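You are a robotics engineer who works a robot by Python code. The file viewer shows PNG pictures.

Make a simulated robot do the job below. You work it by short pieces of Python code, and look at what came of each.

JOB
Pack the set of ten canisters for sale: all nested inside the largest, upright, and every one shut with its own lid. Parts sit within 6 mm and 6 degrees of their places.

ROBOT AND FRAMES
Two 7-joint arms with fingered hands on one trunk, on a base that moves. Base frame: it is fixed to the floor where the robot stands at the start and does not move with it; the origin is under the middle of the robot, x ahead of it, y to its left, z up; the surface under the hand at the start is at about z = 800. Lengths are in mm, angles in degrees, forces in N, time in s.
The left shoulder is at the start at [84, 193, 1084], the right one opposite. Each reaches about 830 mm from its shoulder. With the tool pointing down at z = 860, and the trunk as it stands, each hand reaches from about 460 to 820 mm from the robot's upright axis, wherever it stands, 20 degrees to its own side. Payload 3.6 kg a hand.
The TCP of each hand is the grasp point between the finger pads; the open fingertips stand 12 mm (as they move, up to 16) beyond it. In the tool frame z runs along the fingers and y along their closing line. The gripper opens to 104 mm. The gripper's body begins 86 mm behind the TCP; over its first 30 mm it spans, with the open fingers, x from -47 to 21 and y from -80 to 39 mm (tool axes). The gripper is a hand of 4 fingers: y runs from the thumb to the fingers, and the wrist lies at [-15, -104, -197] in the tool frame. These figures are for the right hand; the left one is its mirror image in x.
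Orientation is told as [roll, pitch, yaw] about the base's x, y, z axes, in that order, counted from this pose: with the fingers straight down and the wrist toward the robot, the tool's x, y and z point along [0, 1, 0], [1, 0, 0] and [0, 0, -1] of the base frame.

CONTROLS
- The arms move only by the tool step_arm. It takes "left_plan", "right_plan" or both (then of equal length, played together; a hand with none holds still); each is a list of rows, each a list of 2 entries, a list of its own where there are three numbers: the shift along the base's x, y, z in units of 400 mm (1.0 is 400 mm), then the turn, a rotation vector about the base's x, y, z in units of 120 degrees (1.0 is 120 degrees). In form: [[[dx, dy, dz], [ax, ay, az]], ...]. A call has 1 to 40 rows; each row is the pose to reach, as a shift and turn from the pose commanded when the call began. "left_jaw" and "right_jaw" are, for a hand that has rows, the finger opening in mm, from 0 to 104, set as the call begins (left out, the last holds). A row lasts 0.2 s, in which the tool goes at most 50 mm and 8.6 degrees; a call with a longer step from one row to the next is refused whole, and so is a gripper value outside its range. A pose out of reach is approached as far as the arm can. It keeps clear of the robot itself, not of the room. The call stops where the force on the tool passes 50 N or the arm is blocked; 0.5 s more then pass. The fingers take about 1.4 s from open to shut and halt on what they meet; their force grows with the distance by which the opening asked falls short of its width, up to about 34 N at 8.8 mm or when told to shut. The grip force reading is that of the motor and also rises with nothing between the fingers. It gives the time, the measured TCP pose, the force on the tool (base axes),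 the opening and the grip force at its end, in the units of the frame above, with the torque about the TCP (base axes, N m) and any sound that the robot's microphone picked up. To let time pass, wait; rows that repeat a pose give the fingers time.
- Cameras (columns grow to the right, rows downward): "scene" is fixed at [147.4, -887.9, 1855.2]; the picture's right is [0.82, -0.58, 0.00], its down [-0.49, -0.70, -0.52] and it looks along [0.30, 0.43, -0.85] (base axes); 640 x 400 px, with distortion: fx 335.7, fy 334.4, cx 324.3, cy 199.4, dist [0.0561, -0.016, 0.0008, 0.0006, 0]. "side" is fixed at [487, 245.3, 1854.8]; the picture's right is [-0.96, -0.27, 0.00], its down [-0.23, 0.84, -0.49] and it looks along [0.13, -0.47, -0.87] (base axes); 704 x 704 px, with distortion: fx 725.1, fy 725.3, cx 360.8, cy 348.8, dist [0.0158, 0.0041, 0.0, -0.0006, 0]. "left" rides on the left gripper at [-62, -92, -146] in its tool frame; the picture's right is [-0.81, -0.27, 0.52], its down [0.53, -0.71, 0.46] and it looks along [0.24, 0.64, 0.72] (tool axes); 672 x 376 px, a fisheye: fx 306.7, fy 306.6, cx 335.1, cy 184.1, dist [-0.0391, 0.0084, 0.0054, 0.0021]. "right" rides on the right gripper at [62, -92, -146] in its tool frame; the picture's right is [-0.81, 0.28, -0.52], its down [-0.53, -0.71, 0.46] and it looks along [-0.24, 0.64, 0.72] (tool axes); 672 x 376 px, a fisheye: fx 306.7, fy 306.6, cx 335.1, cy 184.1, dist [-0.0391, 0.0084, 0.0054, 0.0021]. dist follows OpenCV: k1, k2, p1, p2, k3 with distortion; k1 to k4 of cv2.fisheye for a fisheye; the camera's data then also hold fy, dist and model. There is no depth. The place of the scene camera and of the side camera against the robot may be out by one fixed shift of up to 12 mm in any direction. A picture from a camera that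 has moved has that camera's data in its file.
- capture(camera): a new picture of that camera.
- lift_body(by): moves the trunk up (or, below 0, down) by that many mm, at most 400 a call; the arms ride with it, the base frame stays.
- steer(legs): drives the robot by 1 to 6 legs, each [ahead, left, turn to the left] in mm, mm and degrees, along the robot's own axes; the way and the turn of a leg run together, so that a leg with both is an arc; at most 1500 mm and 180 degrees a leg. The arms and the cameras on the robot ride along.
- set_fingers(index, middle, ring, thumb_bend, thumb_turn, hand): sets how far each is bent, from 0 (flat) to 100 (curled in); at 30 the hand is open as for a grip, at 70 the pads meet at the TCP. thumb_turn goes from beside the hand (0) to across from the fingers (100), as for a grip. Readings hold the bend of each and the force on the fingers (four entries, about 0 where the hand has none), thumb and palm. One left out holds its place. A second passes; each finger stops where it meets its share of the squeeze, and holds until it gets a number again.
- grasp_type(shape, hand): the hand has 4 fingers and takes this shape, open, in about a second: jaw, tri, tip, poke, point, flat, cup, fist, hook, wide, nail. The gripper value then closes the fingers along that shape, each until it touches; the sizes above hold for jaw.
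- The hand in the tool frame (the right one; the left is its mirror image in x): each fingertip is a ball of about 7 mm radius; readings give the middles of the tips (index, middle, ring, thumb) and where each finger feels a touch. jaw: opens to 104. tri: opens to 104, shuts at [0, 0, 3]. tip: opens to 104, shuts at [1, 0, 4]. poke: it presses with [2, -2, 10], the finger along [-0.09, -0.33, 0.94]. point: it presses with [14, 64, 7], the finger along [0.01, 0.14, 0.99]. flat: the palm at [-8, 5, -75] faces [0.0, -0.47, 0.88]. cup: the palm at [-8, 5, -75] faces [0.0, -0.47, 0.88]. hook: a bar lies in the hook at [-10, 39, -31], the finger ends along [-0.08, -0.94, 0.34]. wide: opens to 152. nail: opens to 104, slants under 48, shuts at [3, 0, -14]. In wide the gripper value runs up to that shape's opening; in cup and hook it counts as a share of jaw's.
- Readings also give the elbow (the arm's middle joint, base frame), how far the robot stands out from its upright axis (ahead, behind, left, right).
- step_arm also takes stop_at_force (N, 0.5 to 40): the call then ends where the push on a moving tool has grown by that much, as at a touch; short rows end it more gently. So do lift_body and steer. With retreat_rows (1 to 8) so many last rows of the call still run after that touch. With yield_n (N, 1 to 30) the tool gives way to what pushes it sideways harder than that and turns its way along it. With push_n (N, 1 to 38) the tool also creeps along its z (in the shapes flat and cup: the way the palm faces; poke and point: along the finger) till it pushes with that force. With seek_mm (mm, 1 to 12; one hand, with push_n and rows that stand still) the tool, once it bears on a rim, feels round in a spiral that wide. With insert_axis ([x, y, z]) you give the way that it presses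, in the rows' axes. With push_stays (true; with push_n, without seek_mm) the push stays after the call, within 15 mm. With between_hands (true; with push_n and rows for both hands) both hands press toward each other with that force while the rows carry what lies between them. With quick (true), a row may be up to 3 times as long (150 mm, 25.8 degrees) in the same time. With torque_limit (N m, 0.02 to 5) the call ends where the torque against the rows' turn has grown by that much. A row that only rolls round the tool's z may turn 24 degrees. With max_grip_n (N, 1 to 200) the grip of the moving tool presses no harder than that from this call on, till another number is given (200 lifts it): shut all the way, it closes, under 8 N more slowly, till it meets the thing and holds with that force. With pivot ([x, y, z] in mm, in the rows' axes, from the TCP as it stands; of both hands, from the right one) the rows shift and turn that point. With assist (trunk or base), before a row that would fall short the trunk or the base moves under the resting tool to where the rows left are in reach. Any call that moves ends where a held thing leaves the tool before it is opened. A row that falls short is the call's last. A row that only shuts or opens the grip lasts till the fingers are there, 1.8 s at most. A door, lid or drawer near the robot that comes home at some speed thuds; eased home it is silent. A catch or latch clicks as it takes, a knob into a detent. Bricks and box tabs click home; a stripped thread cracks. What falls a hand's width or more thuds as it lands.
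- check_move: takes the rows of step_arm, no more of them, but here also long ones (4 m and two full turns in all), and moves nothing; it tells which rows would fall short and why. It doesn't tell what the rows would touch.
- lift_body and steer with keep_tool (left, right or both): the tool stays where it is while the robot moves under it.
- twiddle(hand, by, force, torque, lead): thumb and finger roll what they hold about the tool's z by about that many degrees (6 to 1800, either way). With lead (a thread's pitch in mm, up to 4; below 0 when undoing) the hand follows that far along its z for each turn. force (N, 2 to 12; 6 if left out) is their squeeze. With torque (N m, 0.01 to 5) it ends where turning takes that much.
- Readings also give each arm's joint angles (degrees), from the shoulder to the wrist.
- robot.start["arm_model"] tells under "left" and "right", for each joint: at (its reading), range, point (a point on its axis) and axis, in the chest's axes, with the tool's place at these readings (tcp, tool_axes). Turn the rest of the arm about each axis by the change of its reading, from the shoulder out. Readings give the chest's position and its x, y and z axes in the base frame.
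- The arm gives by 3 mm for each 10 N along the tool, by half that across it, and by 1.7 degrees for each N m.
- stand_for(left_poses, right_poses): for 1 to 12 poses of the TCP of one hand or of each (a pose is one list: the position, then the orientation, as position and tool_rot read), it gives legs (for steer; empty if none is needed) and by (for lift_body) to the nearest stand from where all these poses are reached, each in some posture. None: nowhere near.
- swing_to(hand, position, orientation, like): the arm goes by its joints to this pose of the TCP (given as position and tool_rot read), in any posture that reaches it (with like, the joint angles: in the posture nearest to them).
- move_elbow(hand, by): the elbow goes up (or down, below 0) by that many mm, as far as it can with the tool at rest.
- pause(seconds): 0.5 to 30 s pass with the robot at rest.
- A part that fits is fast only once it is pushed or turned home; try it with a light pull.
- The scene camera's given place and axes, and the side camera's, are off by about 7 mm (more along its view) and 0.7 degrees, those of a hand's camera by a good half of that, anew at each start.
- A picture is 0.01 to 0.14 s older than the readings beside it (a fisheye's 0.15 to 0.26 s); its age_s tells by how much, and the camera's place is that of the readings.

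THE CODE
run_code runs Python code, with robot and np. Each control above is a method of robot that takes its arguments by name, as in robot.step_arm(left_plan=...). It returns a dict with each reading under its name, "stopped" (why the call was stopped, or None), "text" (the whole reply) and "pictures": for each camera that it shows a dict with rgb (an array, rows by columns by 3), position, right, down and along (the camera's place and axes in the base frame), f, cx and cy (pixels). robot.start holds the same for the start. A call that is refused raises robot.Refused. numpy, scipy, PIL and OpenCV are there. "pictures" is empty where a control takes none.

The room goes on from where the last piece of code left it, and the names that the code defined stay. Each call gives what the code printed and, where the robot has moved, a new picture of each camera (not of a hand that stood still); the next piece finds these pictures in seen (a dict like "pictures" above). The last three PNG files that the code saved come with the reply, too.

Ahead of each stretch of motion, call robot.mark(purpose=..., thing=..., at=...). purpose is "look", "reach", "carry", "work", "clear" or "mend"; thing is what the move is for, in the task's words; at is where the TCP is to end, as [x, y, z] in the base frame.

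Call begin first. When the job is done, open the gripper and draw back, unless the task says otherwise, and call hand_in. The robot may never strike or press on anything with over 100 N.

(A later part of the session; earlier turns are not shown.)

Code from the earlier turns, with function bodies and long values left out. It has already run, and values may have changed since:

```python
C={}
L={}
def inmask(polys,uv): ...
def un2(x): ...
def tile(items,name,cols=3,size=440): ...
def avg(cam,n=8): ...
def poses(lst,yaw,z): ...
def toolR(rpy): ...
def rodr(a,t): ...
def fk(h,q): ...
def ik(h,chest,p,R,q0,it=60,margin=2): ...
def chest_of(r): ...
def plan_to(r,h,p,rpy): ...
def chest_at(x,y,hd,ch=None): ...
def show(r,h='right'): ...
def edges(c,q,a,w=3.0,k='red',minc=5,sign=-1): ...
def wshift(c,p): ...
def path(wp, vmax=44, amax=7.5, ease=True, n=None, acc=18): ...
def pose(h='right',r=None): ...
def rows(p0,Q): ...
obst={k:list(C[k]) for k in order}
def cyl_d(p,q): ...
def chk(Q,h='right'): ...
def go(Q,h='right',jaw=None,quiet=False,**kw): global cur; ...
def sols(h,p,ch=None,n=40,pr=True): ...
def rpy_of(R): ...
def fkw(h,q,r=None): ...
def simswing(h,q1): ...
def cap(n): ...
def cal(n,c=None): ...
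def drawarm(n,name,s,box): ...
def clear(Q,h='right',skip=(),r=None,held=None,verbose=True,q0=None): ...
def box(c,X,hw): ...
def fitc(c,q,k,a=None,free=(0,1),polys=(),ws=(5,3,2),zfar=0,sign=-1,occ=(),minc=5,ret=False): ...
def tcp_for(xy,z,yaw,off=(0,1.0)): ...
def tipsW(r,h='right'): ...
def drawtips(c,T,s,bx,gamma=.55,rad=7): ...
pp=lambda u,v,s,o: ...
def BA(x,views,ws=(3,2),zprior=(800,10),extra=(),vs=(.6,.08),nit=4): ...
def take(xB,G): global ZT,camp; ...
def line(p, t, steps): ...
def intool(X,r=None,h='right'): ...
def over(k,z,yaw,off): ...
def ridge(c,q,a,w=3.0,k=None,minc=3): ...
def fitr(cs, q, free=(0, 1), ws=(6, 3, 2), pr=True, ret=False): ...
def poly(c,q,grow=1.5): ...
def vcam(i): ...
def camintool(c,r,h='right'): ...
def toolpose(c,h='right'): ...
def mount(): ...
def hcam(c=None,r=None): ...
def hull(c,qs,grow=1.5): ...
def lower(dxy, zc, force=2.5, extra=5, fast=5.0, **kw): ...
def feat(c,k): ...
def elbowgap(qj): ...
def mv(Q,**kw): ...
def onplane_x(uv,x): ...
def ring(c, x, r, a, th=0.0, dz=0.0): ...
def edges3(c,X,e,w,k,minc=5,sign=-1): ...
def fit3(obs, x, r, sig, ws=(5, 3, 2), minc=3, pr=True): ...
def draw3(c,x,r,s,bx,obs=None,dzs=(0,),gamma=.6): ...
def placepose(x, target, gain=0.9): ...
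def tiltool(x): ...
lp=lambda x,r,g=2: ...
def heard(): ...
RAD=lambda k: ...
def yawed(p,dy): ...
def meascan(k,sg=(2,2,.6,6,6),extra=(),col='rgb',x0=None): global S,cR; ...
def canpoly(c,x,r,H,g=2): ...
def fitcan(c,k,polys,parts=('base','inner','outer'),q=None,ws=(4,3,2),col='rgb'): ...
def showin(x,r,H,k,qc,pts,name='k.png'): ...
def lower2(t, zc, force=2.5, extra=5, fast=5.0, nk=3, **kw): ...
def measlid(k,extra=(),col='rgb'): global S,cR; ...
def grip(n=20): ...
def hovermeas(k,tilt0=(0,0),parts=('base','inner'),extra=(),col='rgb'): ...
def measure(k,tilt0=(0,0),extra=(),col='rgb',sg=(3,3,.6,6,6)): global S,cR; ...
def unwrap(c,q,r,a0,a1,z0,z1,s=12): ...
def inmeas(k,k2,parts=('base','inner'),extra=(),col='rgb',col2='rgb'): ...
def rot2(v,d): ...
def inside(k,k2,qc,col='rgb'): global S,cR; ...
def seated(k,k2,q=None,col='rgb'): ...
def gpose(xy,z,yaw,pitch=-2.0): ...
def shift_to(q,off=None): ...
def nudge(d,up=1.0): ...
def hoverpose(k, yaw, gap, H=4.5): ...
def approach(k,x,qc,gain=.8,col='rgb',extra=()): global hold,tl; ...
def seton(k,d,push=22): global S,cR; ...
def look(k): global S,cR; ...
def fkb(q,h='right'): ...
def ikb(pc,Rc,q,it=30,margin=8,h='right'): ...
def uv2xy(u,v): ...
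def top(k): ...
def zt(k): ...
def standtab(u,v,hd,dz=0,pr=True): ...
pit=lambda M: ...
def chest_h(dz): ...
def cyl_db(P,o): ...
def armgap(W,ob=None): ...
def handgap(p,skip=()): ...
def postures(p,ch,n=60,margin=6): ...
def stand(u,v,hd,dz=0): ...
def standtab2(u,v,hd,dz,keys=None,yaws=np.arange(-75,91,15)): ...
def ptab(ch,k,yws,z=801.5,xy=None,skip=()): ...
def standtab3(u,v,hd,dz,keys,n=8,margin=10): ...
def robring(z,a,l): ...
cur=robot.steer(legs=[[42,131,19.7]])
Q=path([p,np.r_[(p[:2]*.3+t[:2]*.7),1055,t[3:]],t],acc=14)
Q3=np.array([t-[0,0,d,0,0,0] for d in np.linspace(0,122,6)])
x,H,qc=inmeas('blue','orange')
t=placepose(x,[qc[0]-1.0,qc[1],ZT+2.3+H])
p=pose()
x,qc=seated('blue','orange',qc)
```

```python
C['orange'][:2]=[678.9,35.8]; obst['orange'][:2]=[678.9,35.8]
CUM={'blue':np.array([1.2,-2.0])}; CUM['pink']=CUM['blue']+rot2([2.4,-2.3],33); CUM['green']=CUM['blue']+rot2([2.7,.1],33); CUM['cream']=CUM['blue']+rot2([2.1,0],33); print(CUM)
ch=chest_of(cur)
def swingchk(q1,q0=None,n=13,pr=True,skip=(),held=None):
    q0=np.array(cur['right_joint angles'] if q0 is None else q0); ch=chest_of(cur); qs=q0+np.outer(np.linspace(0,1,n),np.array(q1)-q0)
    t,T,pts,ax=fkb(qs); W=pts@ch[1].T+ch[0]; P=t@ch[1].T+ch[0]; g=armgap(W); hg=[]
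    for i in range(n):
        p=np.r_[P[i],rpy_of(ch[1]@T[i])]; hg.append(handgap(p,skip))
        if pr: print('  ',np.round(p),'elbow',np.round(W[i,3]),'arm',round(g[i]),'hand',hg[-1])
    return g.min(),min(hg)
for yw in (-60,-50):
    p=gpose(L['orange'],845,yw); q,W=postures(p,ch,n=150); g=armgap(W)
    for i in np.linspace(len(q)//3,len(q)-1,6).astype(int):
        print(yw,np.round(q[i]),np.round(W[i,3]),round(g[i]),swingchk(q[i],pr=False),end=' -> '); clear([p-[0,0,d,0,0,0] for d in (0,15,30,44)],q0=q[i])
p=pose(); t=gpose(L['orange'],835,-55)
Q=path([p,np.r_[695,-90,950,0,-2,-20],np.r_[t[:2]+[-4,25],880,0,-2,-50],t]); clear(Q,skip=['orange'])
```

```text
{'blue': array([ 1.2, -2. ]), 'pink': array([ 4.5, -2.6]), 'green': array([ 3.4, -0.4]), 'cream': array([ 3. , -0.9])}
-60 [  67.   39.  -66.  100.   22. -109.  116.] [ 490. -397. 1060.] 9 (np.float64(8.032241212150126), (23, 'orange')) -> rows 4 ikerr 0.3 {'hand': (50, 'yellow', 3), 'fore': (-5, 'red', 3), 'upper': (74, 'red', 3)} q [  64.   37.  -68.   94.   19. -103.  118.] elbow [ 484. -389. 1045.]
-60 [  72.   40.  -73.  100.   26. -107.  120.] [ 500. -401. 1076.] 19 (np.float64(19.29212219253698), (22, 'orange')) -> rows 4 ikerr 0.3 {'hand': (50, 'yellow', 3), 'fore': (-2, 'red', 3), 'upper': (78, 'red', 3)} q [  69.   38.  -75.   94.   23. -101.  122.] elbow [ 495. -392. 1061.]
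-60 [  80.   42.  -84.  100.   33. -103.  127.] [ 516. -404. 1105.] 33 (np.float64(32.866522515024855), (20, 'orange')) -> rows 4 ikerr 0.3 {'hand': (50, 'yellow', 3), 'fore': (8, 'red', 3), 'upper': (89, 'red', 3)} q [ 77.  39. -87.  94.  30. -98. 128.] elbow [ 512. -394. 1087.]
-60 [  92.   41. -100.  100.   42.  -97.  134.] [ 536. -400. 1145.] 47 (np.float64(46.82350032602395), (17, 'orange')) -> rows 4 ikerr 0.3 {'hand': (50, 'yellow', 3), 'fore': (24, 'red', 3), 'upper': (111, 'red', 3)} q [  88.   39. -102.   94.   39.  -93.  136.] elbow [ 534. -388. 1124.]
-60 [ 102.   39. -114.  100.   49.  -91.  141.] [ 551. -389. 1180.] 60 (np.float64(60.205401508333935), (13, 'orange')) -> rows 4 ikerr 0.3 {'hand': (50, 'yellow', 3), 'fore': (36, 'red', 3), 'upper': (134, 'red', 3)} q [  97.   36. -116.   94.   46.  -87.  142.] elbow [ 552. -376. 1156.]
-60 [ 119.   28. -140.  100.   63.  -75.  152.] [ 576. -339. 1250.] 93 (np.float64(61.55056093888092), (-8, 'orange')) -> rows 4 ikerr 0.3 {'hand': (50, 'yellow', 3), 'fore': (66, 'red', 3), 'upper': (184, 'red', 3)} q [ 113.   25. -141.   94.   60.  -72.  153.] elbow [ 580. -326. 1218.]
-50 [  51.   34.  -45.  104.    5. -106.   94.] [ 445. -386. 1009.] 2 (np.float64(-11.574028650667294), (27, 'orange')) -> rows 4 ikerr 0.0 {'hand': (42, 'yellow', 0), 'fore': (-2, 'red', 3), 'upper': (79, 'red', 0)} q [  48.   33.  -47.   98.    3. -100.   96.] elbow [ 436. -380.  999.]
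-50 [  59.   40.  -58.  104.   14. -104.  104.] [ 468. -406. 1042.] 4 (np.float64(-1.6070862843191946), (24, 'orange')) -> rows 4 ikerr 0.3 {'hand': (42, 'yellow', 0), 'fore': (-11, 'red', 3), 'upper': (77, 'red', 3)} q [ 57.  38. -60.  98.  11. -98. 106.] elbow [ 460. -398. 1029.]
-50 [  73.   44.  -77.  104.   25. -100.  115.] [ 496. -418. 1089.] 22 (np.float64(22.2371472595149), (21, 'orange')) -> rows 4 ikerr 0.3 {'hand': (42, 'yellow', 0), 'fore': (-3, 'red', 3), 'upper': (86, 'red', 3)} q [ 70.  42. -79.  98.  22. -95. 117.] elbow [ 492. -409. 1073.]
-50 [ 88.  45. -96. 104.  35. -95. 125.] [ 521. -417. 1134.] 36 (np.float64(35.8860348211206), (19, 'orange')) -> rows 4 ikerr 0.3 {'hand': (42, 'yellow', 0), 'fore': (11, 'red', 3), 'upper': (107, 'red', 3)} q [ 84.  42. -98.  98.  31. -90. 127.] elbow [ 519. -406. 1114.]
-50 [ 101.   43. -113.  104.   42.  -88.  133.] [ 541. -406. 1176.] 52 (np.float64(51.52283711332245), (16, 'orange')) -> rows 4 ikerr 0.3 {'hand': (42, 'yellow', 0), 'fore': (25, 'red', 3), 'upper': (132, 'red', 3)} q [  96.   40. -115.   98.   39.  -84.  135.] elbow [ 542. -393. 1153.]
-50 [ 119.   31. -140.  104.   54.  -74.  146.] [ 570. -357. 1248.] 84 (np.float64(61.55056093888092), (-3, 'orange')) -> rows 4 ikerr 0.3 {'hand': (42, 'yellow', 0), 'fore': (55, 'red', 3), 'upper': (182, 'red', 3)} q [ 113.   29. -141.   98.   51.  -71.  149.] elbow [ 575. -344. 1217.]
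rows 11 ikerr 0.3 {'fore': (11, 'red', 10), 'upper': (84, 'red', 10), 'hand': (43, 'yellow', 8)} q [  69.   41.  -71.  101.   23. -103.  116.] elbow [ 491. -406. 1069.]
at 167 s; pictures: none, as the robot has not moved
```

```python
for z,yw in ((845,-56),(875,-56)):
    p=gpose(L['orange'],z,yw); q1,e,pts=ik('right',ch,p[:3],toolR(p[3:]),[106,38,-118,100,50,-88,141]); print(z,np.round(q1),e); swingchk(q1,n=11)
    clear([p-[0,0,d,0,0,0] for d in np.linspace(0,z-801,5)],q0=q1)
```

```text
845 [ 106.   39. -119.  102.   49.  -88.  140.] 0.0006681691293644647
   [680.  31. 947.  -3.  -3.   8.] elbow [ 563. -277. 1110.] arm 62 hand (49, 'orange')
   [685.  12. 932.  -3.  -2.   3.] elbow [ 565. -288. 1118.] arm 66 hand (34, 'orange')
   [690.  -9. 918.  -3.  -1.  -2.] elbow [ 567. -299. 1127.] arm 72 hand (20, 'orange')
   [695. -33. 904.  -3.  -1.  -8.] elbow [ 568. -310. 1135.] arm 80 hand (10, 'orange')
   [700. -58. 892.  -3.  -0. -14.] elbow [ 568. -322. 1144.] arm 88 hand (21, 'orange')
   [705. -86. 881.  -3.   0. -20.] elbow [ 567. -333. 1152.] arm 96 hand (41, 'orange')
   [ 709. -115.  871.   -3.    0.  -27.] elbow [ 566. -344. 1161.] arm 103 hand (61, 'orange')
   [ 713. -146.  863.   -2.   -0.  -34.] elbow [ 564. -355. 1169.] arm 95 hand (54, 'yellow')
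   [ 716. -177.  855.   -2.   -1.  -41.] elbow [ 561. -367. 1177.] arm 87 hand (38, 'yellow')
   [ 717. -210.  850.   -1.   -1.  -48.] elbow [ 558. -378. 1185.] arm 74 hand (35, 'yellow')
   [ 716. -244.  845.    0.   -2.  -56.] elbow [ 554. -389. 1193.] arm 63 hand (47, 'yellow')
rows 5 ikerr 0.2 {'hand': (47, 'yellow', 4), 'fore': (37, 'red', 4), 'upper': (143, 'red', 4)} q [ 100.   36. -121.   96.   46.  -84.  142.] elbow [ 555. -376. 1168.]
875 [ 109.   41. -118.  106.   51.  -90.  139.] 0.003411563161816655
   [680.  31. 947.  -3.  -3.   8.] elbow [ 563. -277. 1110.] arm 62 hand (49, 'orange')
   [685.  11. 935.  -3.  -2.   3.] elbow [ 566. -289. 1120.] arm 68 hand (37, 'orange')
   [691. -11. 924.  -3.  -2.  -2.] elbow [ 568. -301. 1131.] arm 76 hand (26, 'orange')
   [696. -36. 914.  -3.  -1.  -7.] elbow [ 569. -313. 1141.] arm 85 hand (20, 'orange')
   [702. -62. 905.  -3.  -1. -13.] elbow [ 569. -325. 1151.] arm 95 hand (31, 'orange')
   [707. -89. 897.  -3.  -0. -20.] elbow [ 569. -337. 1162.] arm 105 hand (47, 'orange')
   [ 711. -118.  890.   -3.   -0.  -26.] elbow [ 567. -349. 1172.] arm 112 hand (70, 'orange')
   [ 715. -149.  885.   -2.   -1.  -33.] elbow [ 564. -361. 1181.] arm 107 hand (51, 'yellow')
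   [ 717. -180.  881.   -2.   -1.  -41.] elbow [ 561. -373. 1191.] arm 100 hand (37, 'yellow')
   [ 717. -212.  877.   -1.   -1.  -48.] elbow [ 557. -385. 1200.] arm 91 hand (35, 'yellow')
   [ 716. -244.  875.    0.   -2.  -56.] elbow [ 552. -397. 1209.] arm 83 hand (47, 'yellow')
rows 5 ikerr 0.0 {'hand': (47, 'yellow', 4), 'fore': (37, 'red', 4), 'upper': (143, 'red', 4)} q [ 100.   36. -121.   96.   46.  -84.  142.] elbow [ 555. -376. 1167.]
at 167 s; pictures: none, as the robot has not moved
```

```python
t=gpose(L['orange'],801.5,-56)
robot.mark(purpose='reach',thing='orange lid',at=[float(a) for a in t[:3]])
p=gpose(L['orange'],882,-56)
cur=robot.swing_to(hand='right',position=[float(a) for a in p[:3]],orientation=[float(a) for a in p[3:]],like=[110,41,-119,107,52,-90,139]); show(cur)
if cur['stopped']: raise RuntimeError(cur['stopped'])
Q=path([pose(),gpose(L['orange'],828,-56)],acc=12); w=clear(np.vstack([Q,[t]]))
if w['fore'][0]<22: raise RuntimeError('elbow low')
mv(Q)
x=measlid('orange'); print(x)
```

```text
t 168.4 stop None | pos [716.9, -244.7, 882.1] rot [0.1, -1.8, -55.9] F [-0.1, -0.7, 0.5] T [-0.01, -0.03, 0.01] w 26.2 g 0.1
   tips [[1.8, 20.9, -13.1], [-7.9, -3.9, -46.7], [-24.3, -7.1, -56.5], [2.1, -21.1, -14.9]] ff [0.0, 0.0, 0.0, 0.0, 0.1, 0.0] bend [71.0, 93.0, 95.0, 50.0, 100.0]
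   q [106.9, 42.1, -114.1, 106.3, 49.7, -92.4, 136.7] elbow [547.1, -403.5, 1201.7] base [203.0, -64.5, 7.3] chest [233.7, -58.9, 1241.7]
rows 5 ikerr 0.1 {'hand': (46, 'yellow', 0), 'fore': (33, 'red', 4), 'upper': (137, 'red', 4)} q [  98.   37. -117.   96.   44.  -85.  140.] elbow [ 551. -380. 1159.]
t 169.6 stop None | pos [717.0, -243.8, 827.9] rot [-0.2, -2.1, -55.9] F [0.8, 0.4, -0.2] T [0.02, -0.01, -0.02] w 26.2 g 0.1
   tips [[1.8, 20.9, -13.1], [-7.9, -3.9, -46.7], [-24.3, -7.1, -56.5], [2.1, -21.1, -14.9]] ff [0.0, 0.1, 0.0, 0.0, 0.0, 0.0] bend [71.0, 93.0, 95.0, 50.0, 100.0]
   q [100.7, 38.7, -116.0, 99.8, 45.7, -88.1, 139.1] elbow [548.4, -388.4, 1173.3] base [203.0, -64.5, 7.3] chest [234.2, -60.3, 1241.6]
  fit3 [716.6, -242.95, 808.2, 0.0, 0.0] +- [0.1, 0.1, 0.0, 0.0, 0.0] n [79] res 0.21
  in tool [ 0.2 -1.6 19.7] shift [-1.3 -0.2]
[ 716.6 -243.   808.2    0.     0. ]
at 170 s; pictures: scene, right, side, k.png
```

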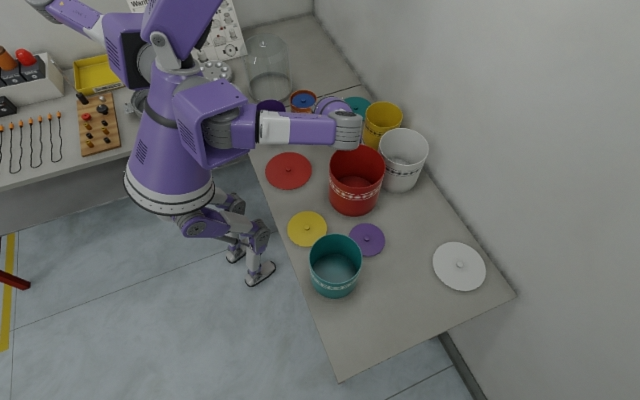

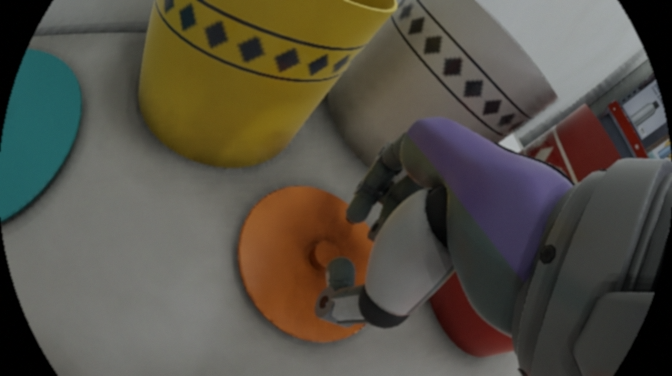

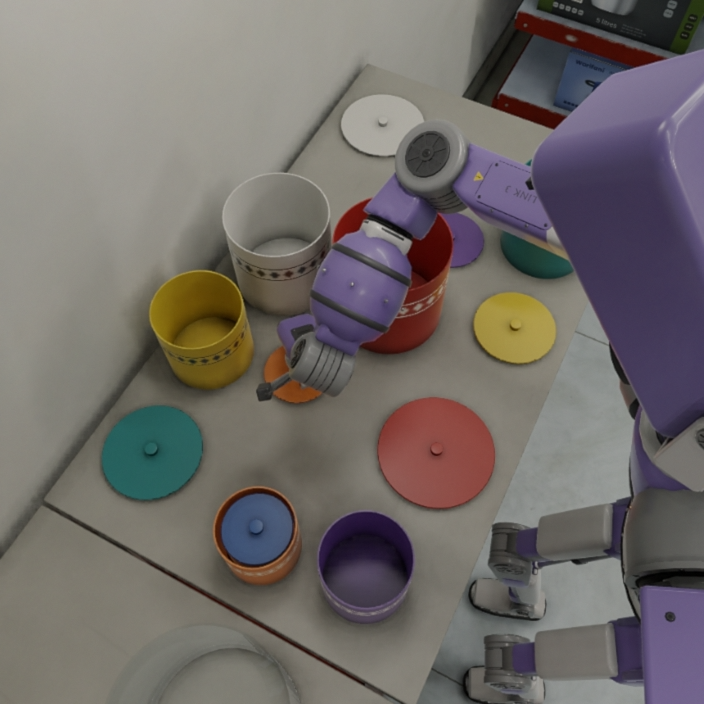

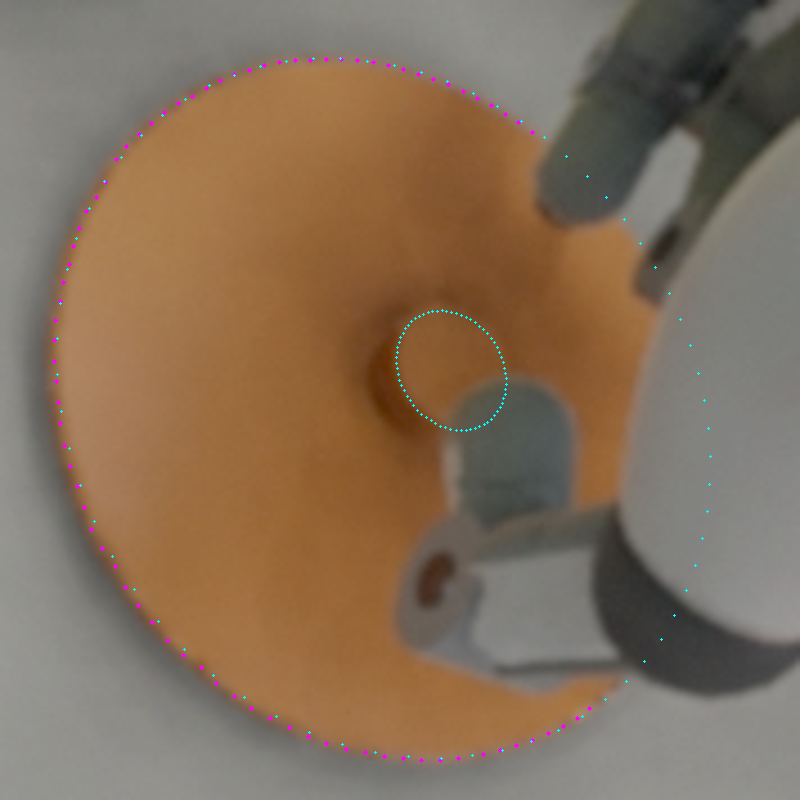

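```python
L['orange'][:2]=x[:2]
lower(shift_to(x),801.5,force=2,extra=6)
x=measlid('orange')
```

```text
t 172.6 stop stopped in row 13 (right hand): the force on the tool changed by as much as was asked; the commanded pose now lies on the row's line, as far along as the tool got | pos [713.5, -243.5, 801.3] rot [-0.2, -2.1, -55.9] F [0.1, -0.4, 0.3] T [0.03, 0.02, -0.02] w 25.6 g 0.1
   tips [[1.8, 20.9, -13.1], [-7.9, -3.9, -46.7], [-24.3, -7.1, -56.5], [2.1, -21.1, -14.9]] ff [0.1, 0.0, 0.1, 0.0, 0.1, 0.0] bend [71.0, 93.0, 95.0, 50.0, 100.0]
   q [97.3, 37.4, -116.2, 96.6, 43.5, -86.1, 140.0] elbow [548.9, -382.8, 1157.0] base [203.0, -64.5, 7.3] chest [234.2, -60.2, 1241.5]
  fit3 [715.58, -242.57, 808.2, 0.0, -0.0] +- [0.1, 0.1, 0.0, 0.0, 0.0] n [71] res 0.20
  in tool [ 2.2  0.6 -6.9] shift [ 1.2 -0.2]
at 173 s; pictures: scene, right, side, k.png
```

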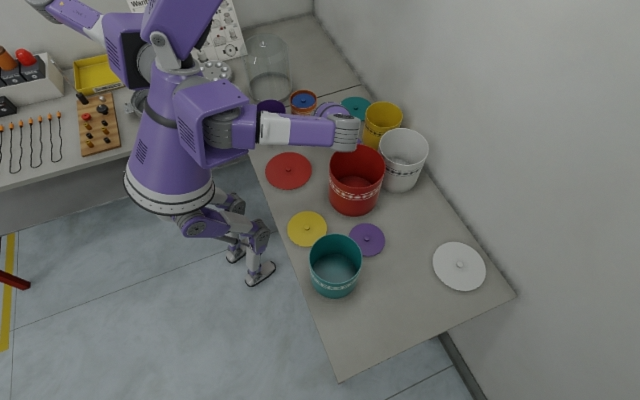

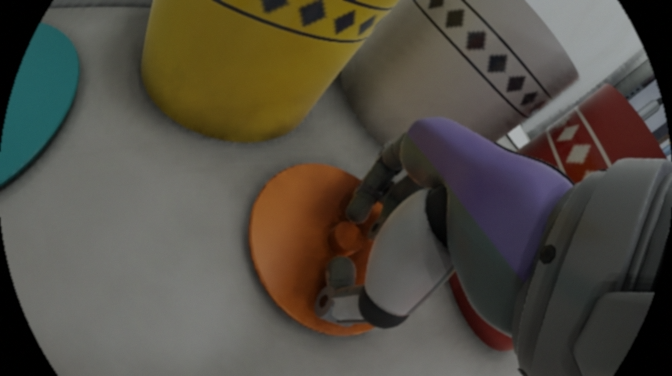

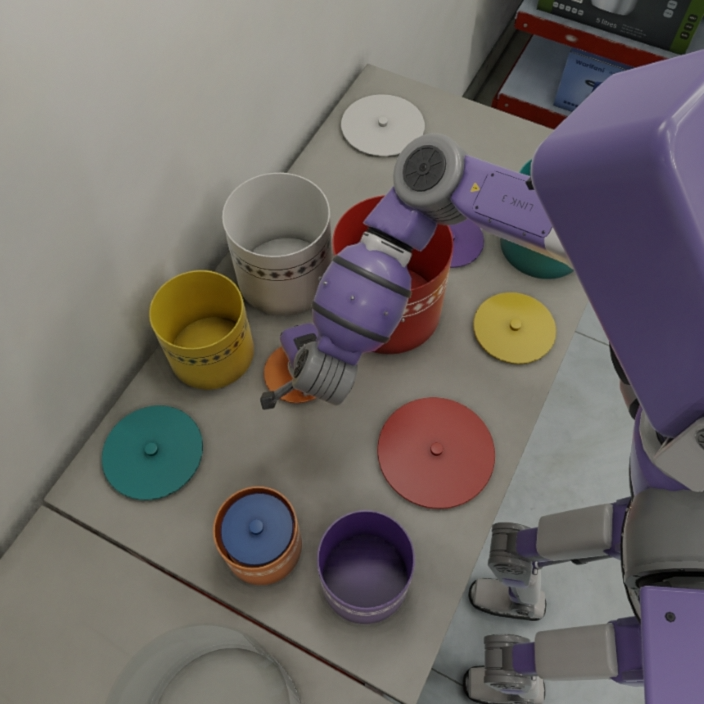

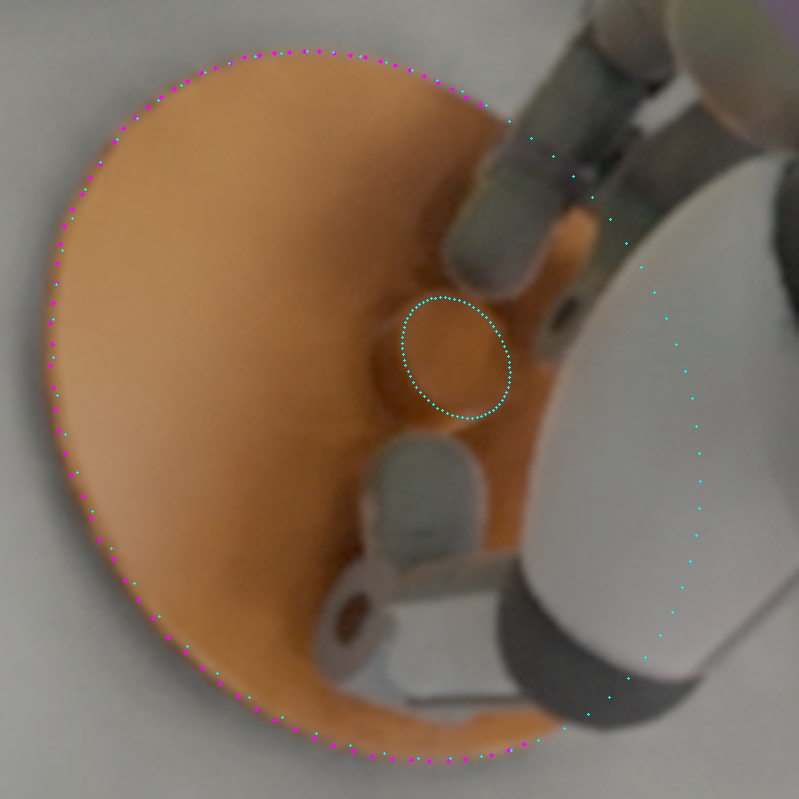

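```python
L['orange'][:2]=x[:2]
nudge(shift_to(x)*0.9)
x=measlid('orange')
if abs(intool(x)[0]-1.4)<0.8:
    grip(20); hold=np.array([1.5,0,-7]); x,r,ob=measure('orange',(2,0)); hold=intool(x); tl=tiltool(x)
```

```text
t 173.4 stop None | pos [714.7, -242.6, 801.6] rot [-0.2, -2.1, -55.9] F [0.1, 0.6, 0.9] T [0.02, 0.02, 0.01] w 25.6 g 0.0
   tips [[2.3, 19.3, -13.5], [-7.9, -3.9, -46.7], [-24.3, -7.1, -56.5], [2.8, -21.3, -14.9]] ff [0.2, 0.1, 0.0, 0.0, 0.7, 0.1] bend [71.0, 93.0, 95.0, 50.0, 100.0]
   q [97.2, 37.1, -116.0, 96.1, 43.6, -86.0, 139.7] elbow [547.3, -379.9, 1157.0] base [203.0, -64.5, 7.3] chest [234.2, -60.1, 1241.6]
   >> right_touch: [-, -, -, [0.7, -21.5, -8.1]]
  fit3 [714.48, -242.06, 808.2, 0.0, 0.0] +- [0.1, 0.0, 0.0, 0.0, 0.0] n [72] res 0.21
  in tool [ 0.1 -0.3 -6.6] shift [-1.1 -0.5]
at 173 s; pictures: scene, side, k.png
```

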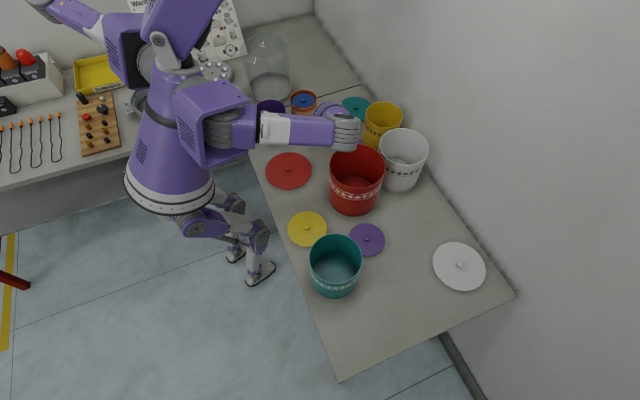

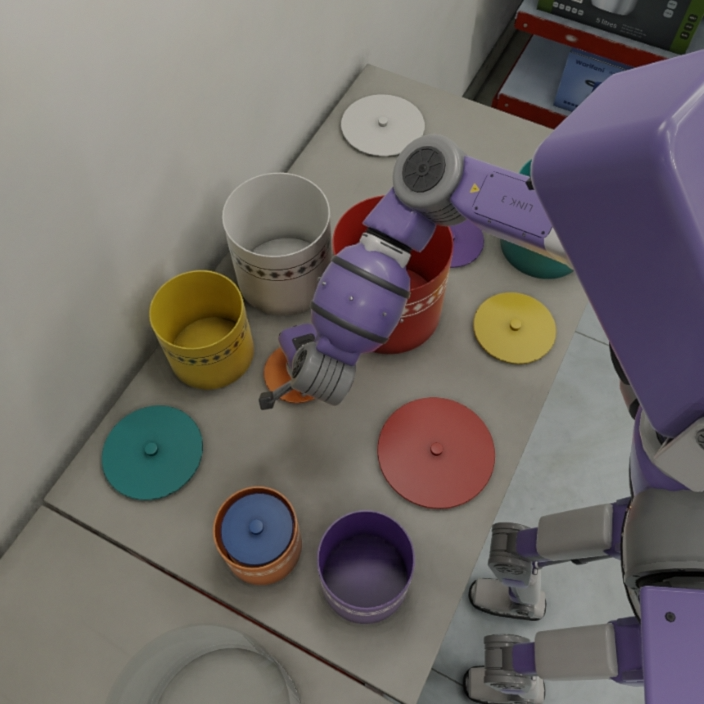

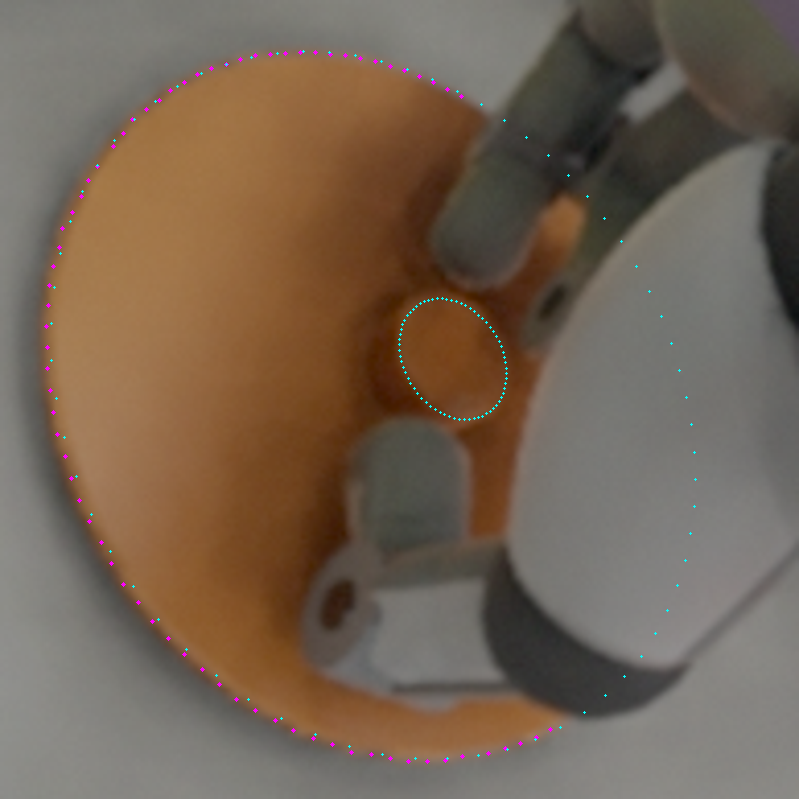

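```python
L['orange'][:2]=x[:2]
d=np.r_[shift_to(x)*0.85,0,0,0,0]; p=pose()
mv([p+[0,0,1.2,0,0,0],p+d+[0,0,1.2,0,0,0],p+d+[0,0,.6,0,0,0],p+d+[0,0,.1,0,0,0]])
x=measlid('orange')
if abs(intool(x)[0]-1.4)<0.9:
    grip(20); hold=np.array([1.5,0,-7]); x,r,ob=measure('orange',(2,0)); hold=intool(x); tl=tiltool(x)
```

```text
t 174.3 stop None | pos [715.2, -244.9, 803.4] rot [-0.3, -2.1, -55.9] F [0.9, 0.0, 0.4] T [-0.01, 0.02, -0.03] w 26.4 g 0.0
   tips [[2.3, 19.3, -13.5], [-7.9, -3.9, -46.7], [-24.3, -7.1, -56.5], [1.6, -21.0, -15.0]] ff [0.0, 0.0, 0.0, 0.0, 0.0, 0.1] bend [71.0, 93.0, 95.0, 50.0, 100.0]
   q [97.3, 37.4, -116.0, 96.6, 43.6, -86.2, 139.7] elbow [547.9, -384.8, 1157.6] base [203.0, -64.5, 7.3] chest [234.2, -60.2, 1241.5]
  fit3 [716.5, -244.13, 808.2, -0.0, -0.0] +- [0.1, 0.1, 0.0, 0.0, 0.0] n [72] res 0.39
  in tool [ 1.5  0.3 -4.8] shift [ 0.4 -0.3]
t 176.5 stop None | pos [714.0, -243.3, 801.1] rot [-0.1, -2.2, -56.1] F [-0.8, -0.3, 2.7] T [0.0, -0.02, -0.09] w 11.7 g 19.9
   tips [[5.4, 12.2, -12.5], [-8.1, -2.6, -57.6], [-25.1, -5.1, -64.8], [3.3, -14.6, -14.3]] ff [18.2, 0.0, 0.0, 0.0, 18.4, 0.0] bend [74.0, 100.0, 100.0, 50.0, 100.0]
   q [97.1, 37.3, -115.9, 96.4, 43.5, -86.2, 139.8] elbow [549.6, -380.7, 1158.1] base [203.0, -64.5, 7.3] chest [234.0, -60.2, 1241.6]
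   >> left_mean force: [0.01, -0.3, 0.32]
   >> right_mean force: [-0.95, -0.3, 3.7]
   >> right_touch: [[5.1, 8.1, -11.2], -, -, [2.9, -10.3, -13.5]]
  fit3 [716.04, -241.26, 807.15, 1.06, -0.62] +- [0.1, 0.1, 0.3, 0.2, 0.3] n [73] res 0.12
  in tool [ 2.8 -0.3 -6.1] tilt [2.7 1.2]
at 177 s; pictures: scene, right, side, k.png
```

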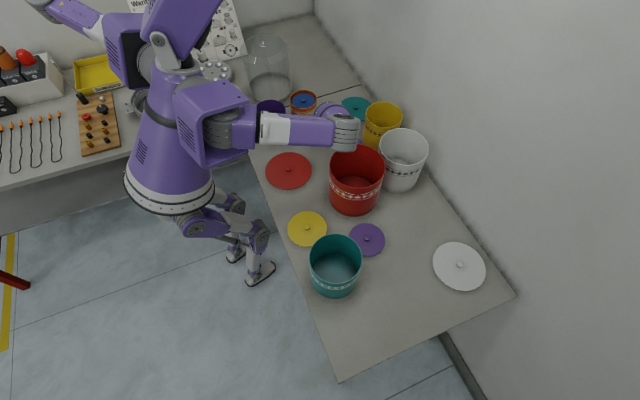

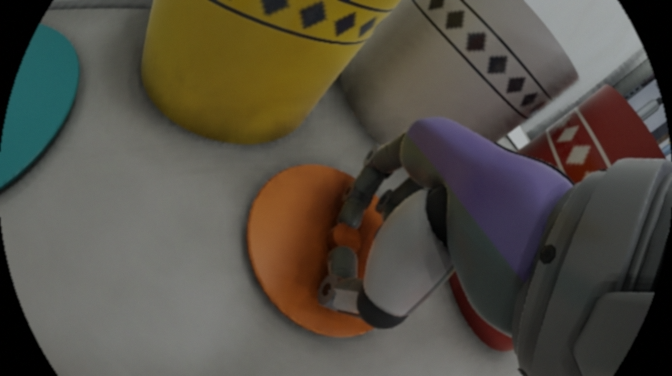

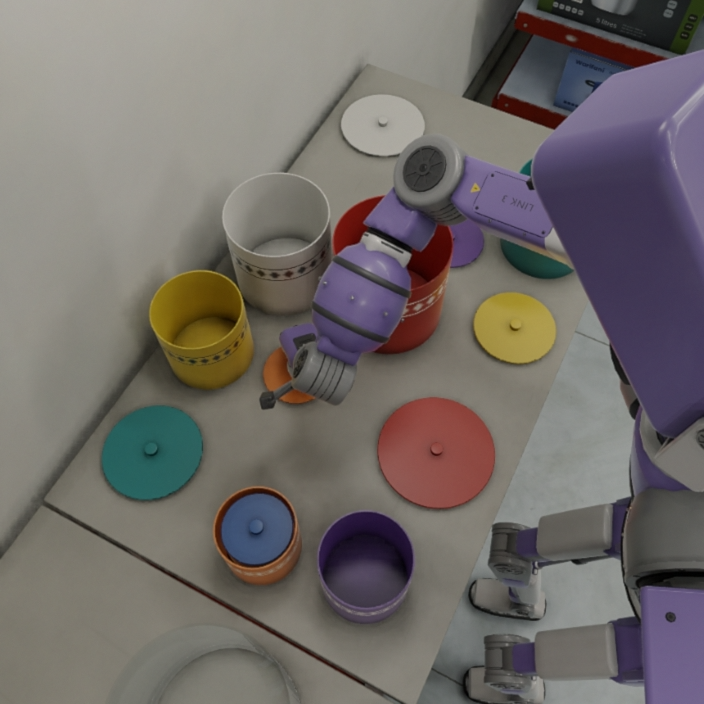

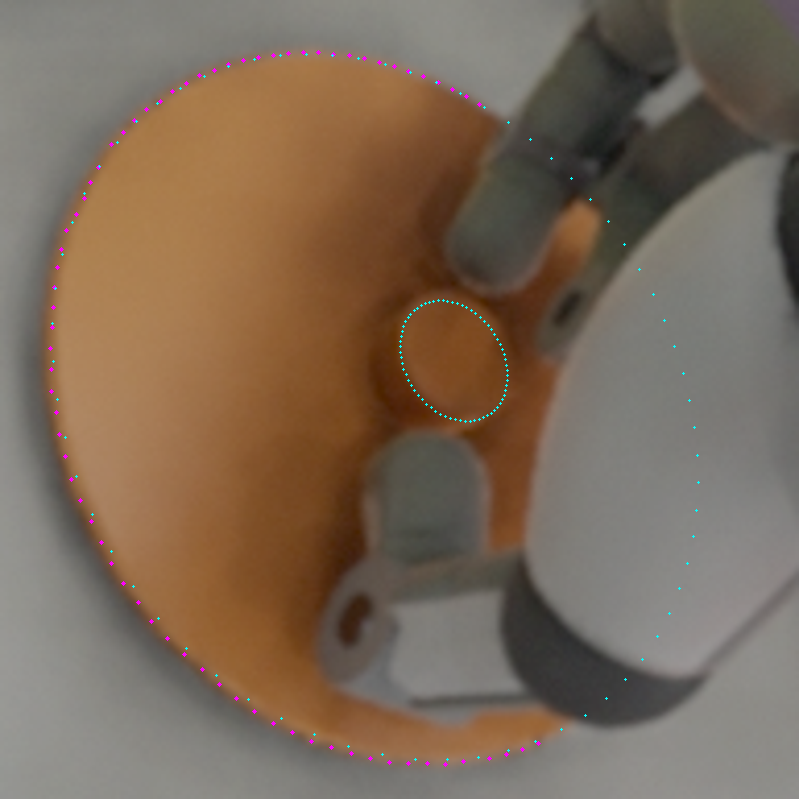

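```python
hold=np.array([2.6,-.3,-6.6]); tl=np.array([2.3,1.2])
t=hoverpose('orange',8,30); p=pose(); print(t)
robot.mark(purpose='carry',thing='orange lid onto the orange canister',at=[float(t[0]),float(t[1]),float(C['orange'][2]-4)])
Q=path([p,p+[-1,3,25,0,0,0],np.r_[705,-170,895,yawed(p,18)],np.r_[690,-60,945,yawed(p,45)],t+[0,-8,4,0,0,-3],t])
w=clear(Q,held=(56,-2),skip=[]); print(np.round(Q[:,:3]))
clear(np.vstack([Q,[t-[0,0,32,0,0,0]]]),skip=['orange']); chk(Q)
```

```text
[679.8  33.2 931.5  -1.2  -2.3   8. ]
rows 12 ikerr 0.1 {'hand': (34, 'orange', 11), 'fore': (42, 'red', 0), 'upper': (140, 'red', 0), 'held': (28, 'yellow', 0)} q [ 112.   15. -111.  107.   44.  -77.  104.] elbow [ 590. -263. 1227.]
[[ 713. -242.  818.]
 [ 711. -229.  848.]
 [ 709. -203.  873.]
 [ 706. -177.  891.]
 [ 702. -149.  909.]
 [ 699. -122.  926.]
 [ 695.  -94.  939.]
 [ 690.  -63.  945.]
 [ 685.  -25.  943.]
 [ 681.   11.  939.]
 [ 680.   28.  935.]
 [ 680.   33.  932.]]
rows 13 ikerr 0.1 {'fore': (42, 'red', 0), 'upper': (140, 'red', 0), 'hand': (41, 'purple', 12)} q [ 109.   14. -114.  105.   40.  -75.  106.] elbow [ 589. -258. 1208.]
check: every row is in reach
at 177 s; pictures: scene, side
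```

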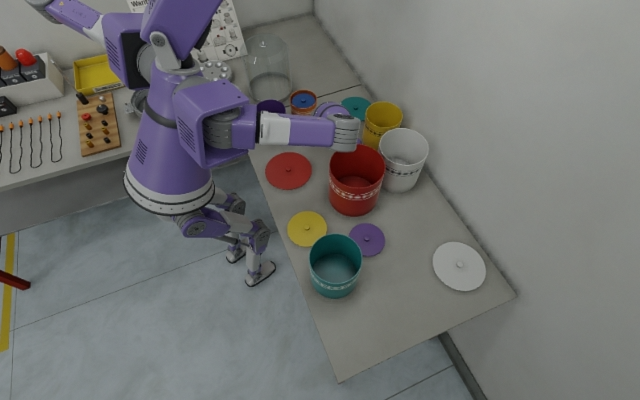

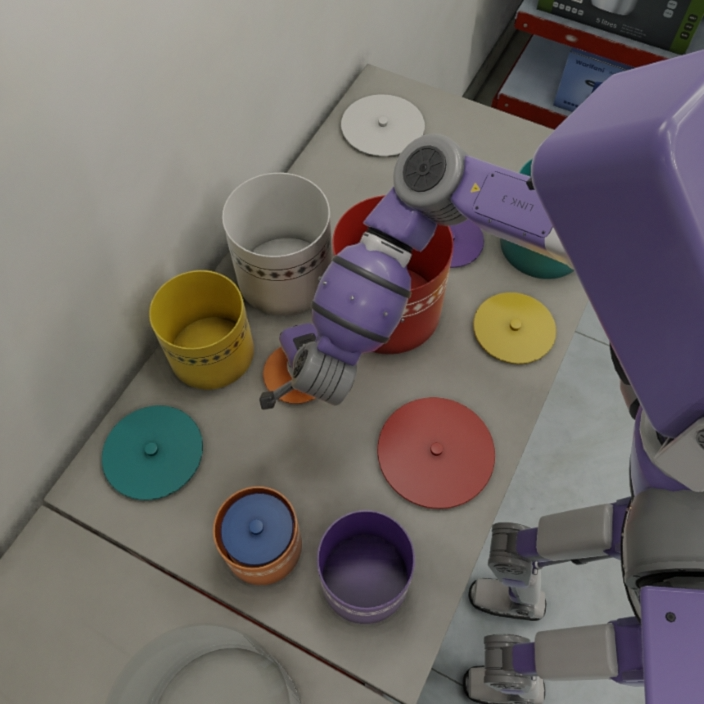

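```python
mv(Q)
x,qc=hovermeas('orange',tl)
```

```text
t 179.4 stop None | pos [679.9, 34.8, 931.4] rot [-1.4, -2.3, 8.0] F [-0.4, -0.3, 0.1] T [0.01, -0.03, -0.01] w 11.1 g 19.7
   tips [[5.4, 12.2, -12.5], [-8.3, -1.7, -59.2], [-24.5, -3.6, -66.1], [4.9, -14.6, -16.1]] ff [17.8, 0.0, 0.1, 0.1, 17.7, 0.0] bend [74.0, 100.0, 100.0, 50.0, 100.0]
   q [111.7, 14.9, -110.5, 106.7, 43.7, -77.4, 103.4] elbow [589.7, -259.4, 1229.0] base [203.0, -64.5, 7.3] chest [234.3, -60.2, 1241.6]
   >> right_touch: [[5.7, 7.9, -11.9], -, -, [4.6, -10.4, -12.6]]
  fit3 [678.53, 39.13, 936.8, 0.13, 0.13] +- [0.1, 0.1, 0.2, 0.3, 0.2] n [73] res 0.12
  in tool [ 4.3 -0.5 -5.5] tilt [2.4 1.5]
  can orange [678.18, 36.64, 903.53] n [39, 21] res [-0.27, 0.18]
  can orange [677.74, 36.52, 903.53] n [38] res [0.03]
  can orange [678.39, 36.78, 903.53] n [21] res [-0.0]
  lid-can [0.3 2.5] height over rim 33.3
at 179 s; pictures: scene, right, side, k.png
```

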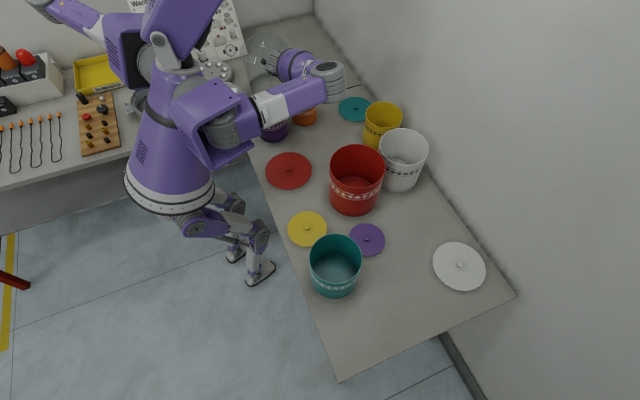

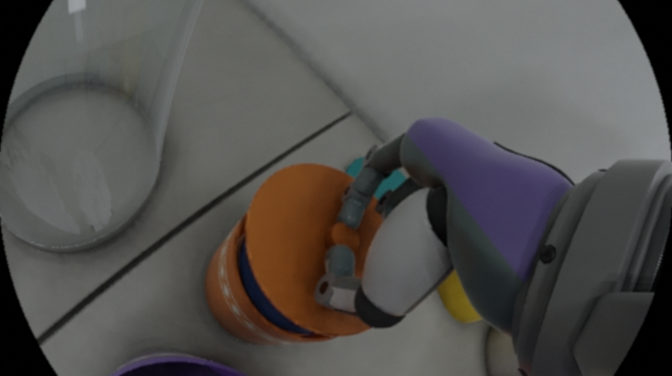

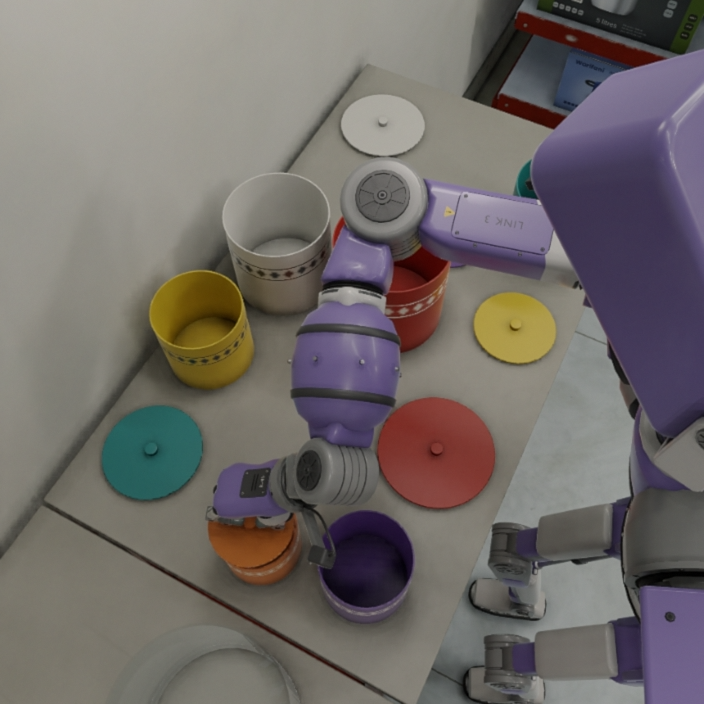

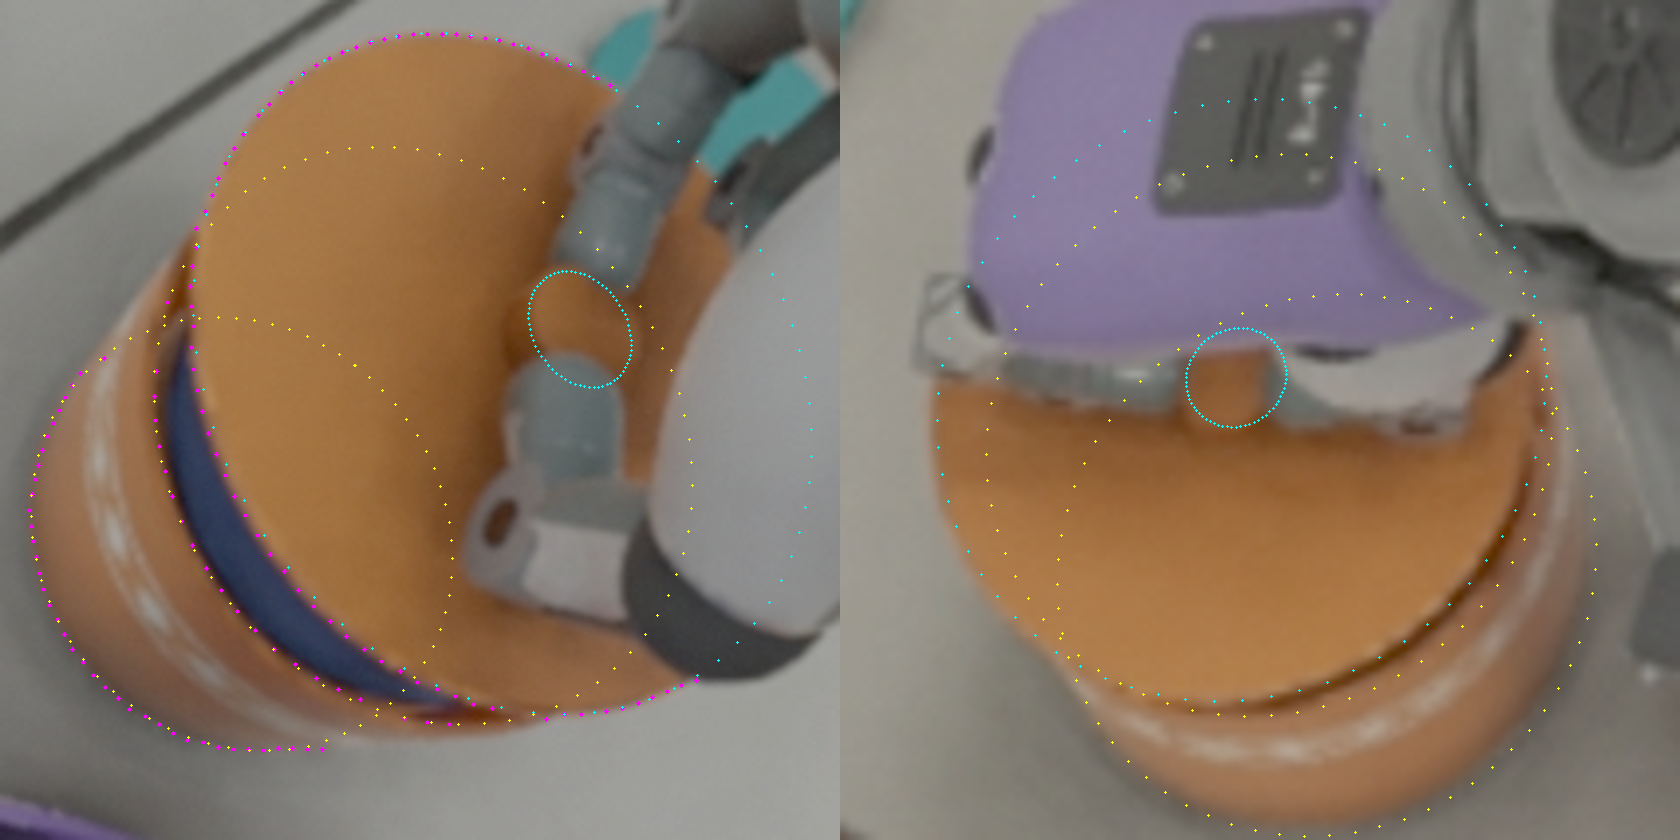

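```python
x,qc=approach('orange',x,qc)
```

```text
t 180.5 stop None | pos [679.2, 30.3, 907.3] rot [-1.4, -2.4, 7.9] F [0.3, -1.3, -1.1] T [0.02, -0.01, -0.01] w 11.1 g 20.5
   tips [[5.4, 12.2, -12.5], [-8.3, -1.7, -59.2], [-24.5, -3.6, -66.1], [4.9, -14.6, -16.1]] ff [17.8, 0.1, 0.0, 0.1, 17.7, 0.1] bend [74.0, 100.0, 100.0, 50.0, 100.0]
   q [109.5, 14.8, -113.1, 105.7, 40.6, -75.7, 105.3] elbow [589.2, -259.7, 1214.5] base [203.0, -64.5, 7.3] chest [234.0, -60.3, 1242.0]
   >> right_touch: [[6.2, 8.2, -11.0], -, -, [4.7, -9.8, -12.8]]
  fit3 [677.93, 34.79, 912.87, 0.03, 0.52] +- [0.1, 0.1, 0.2, 0.3, 0.2] n [72] res 0.13
  in tool [ 4.5 -0.4 -5.7] tilt [2.9 1.5]
  can orange [679.22, 35.41, 903.53] n [39] res [-0.01]
lid-can [-1.3 -0.6] by grip [-1.4 -0.8] 9.3
at 181 s; pictures: scene, right, side, k.png
```

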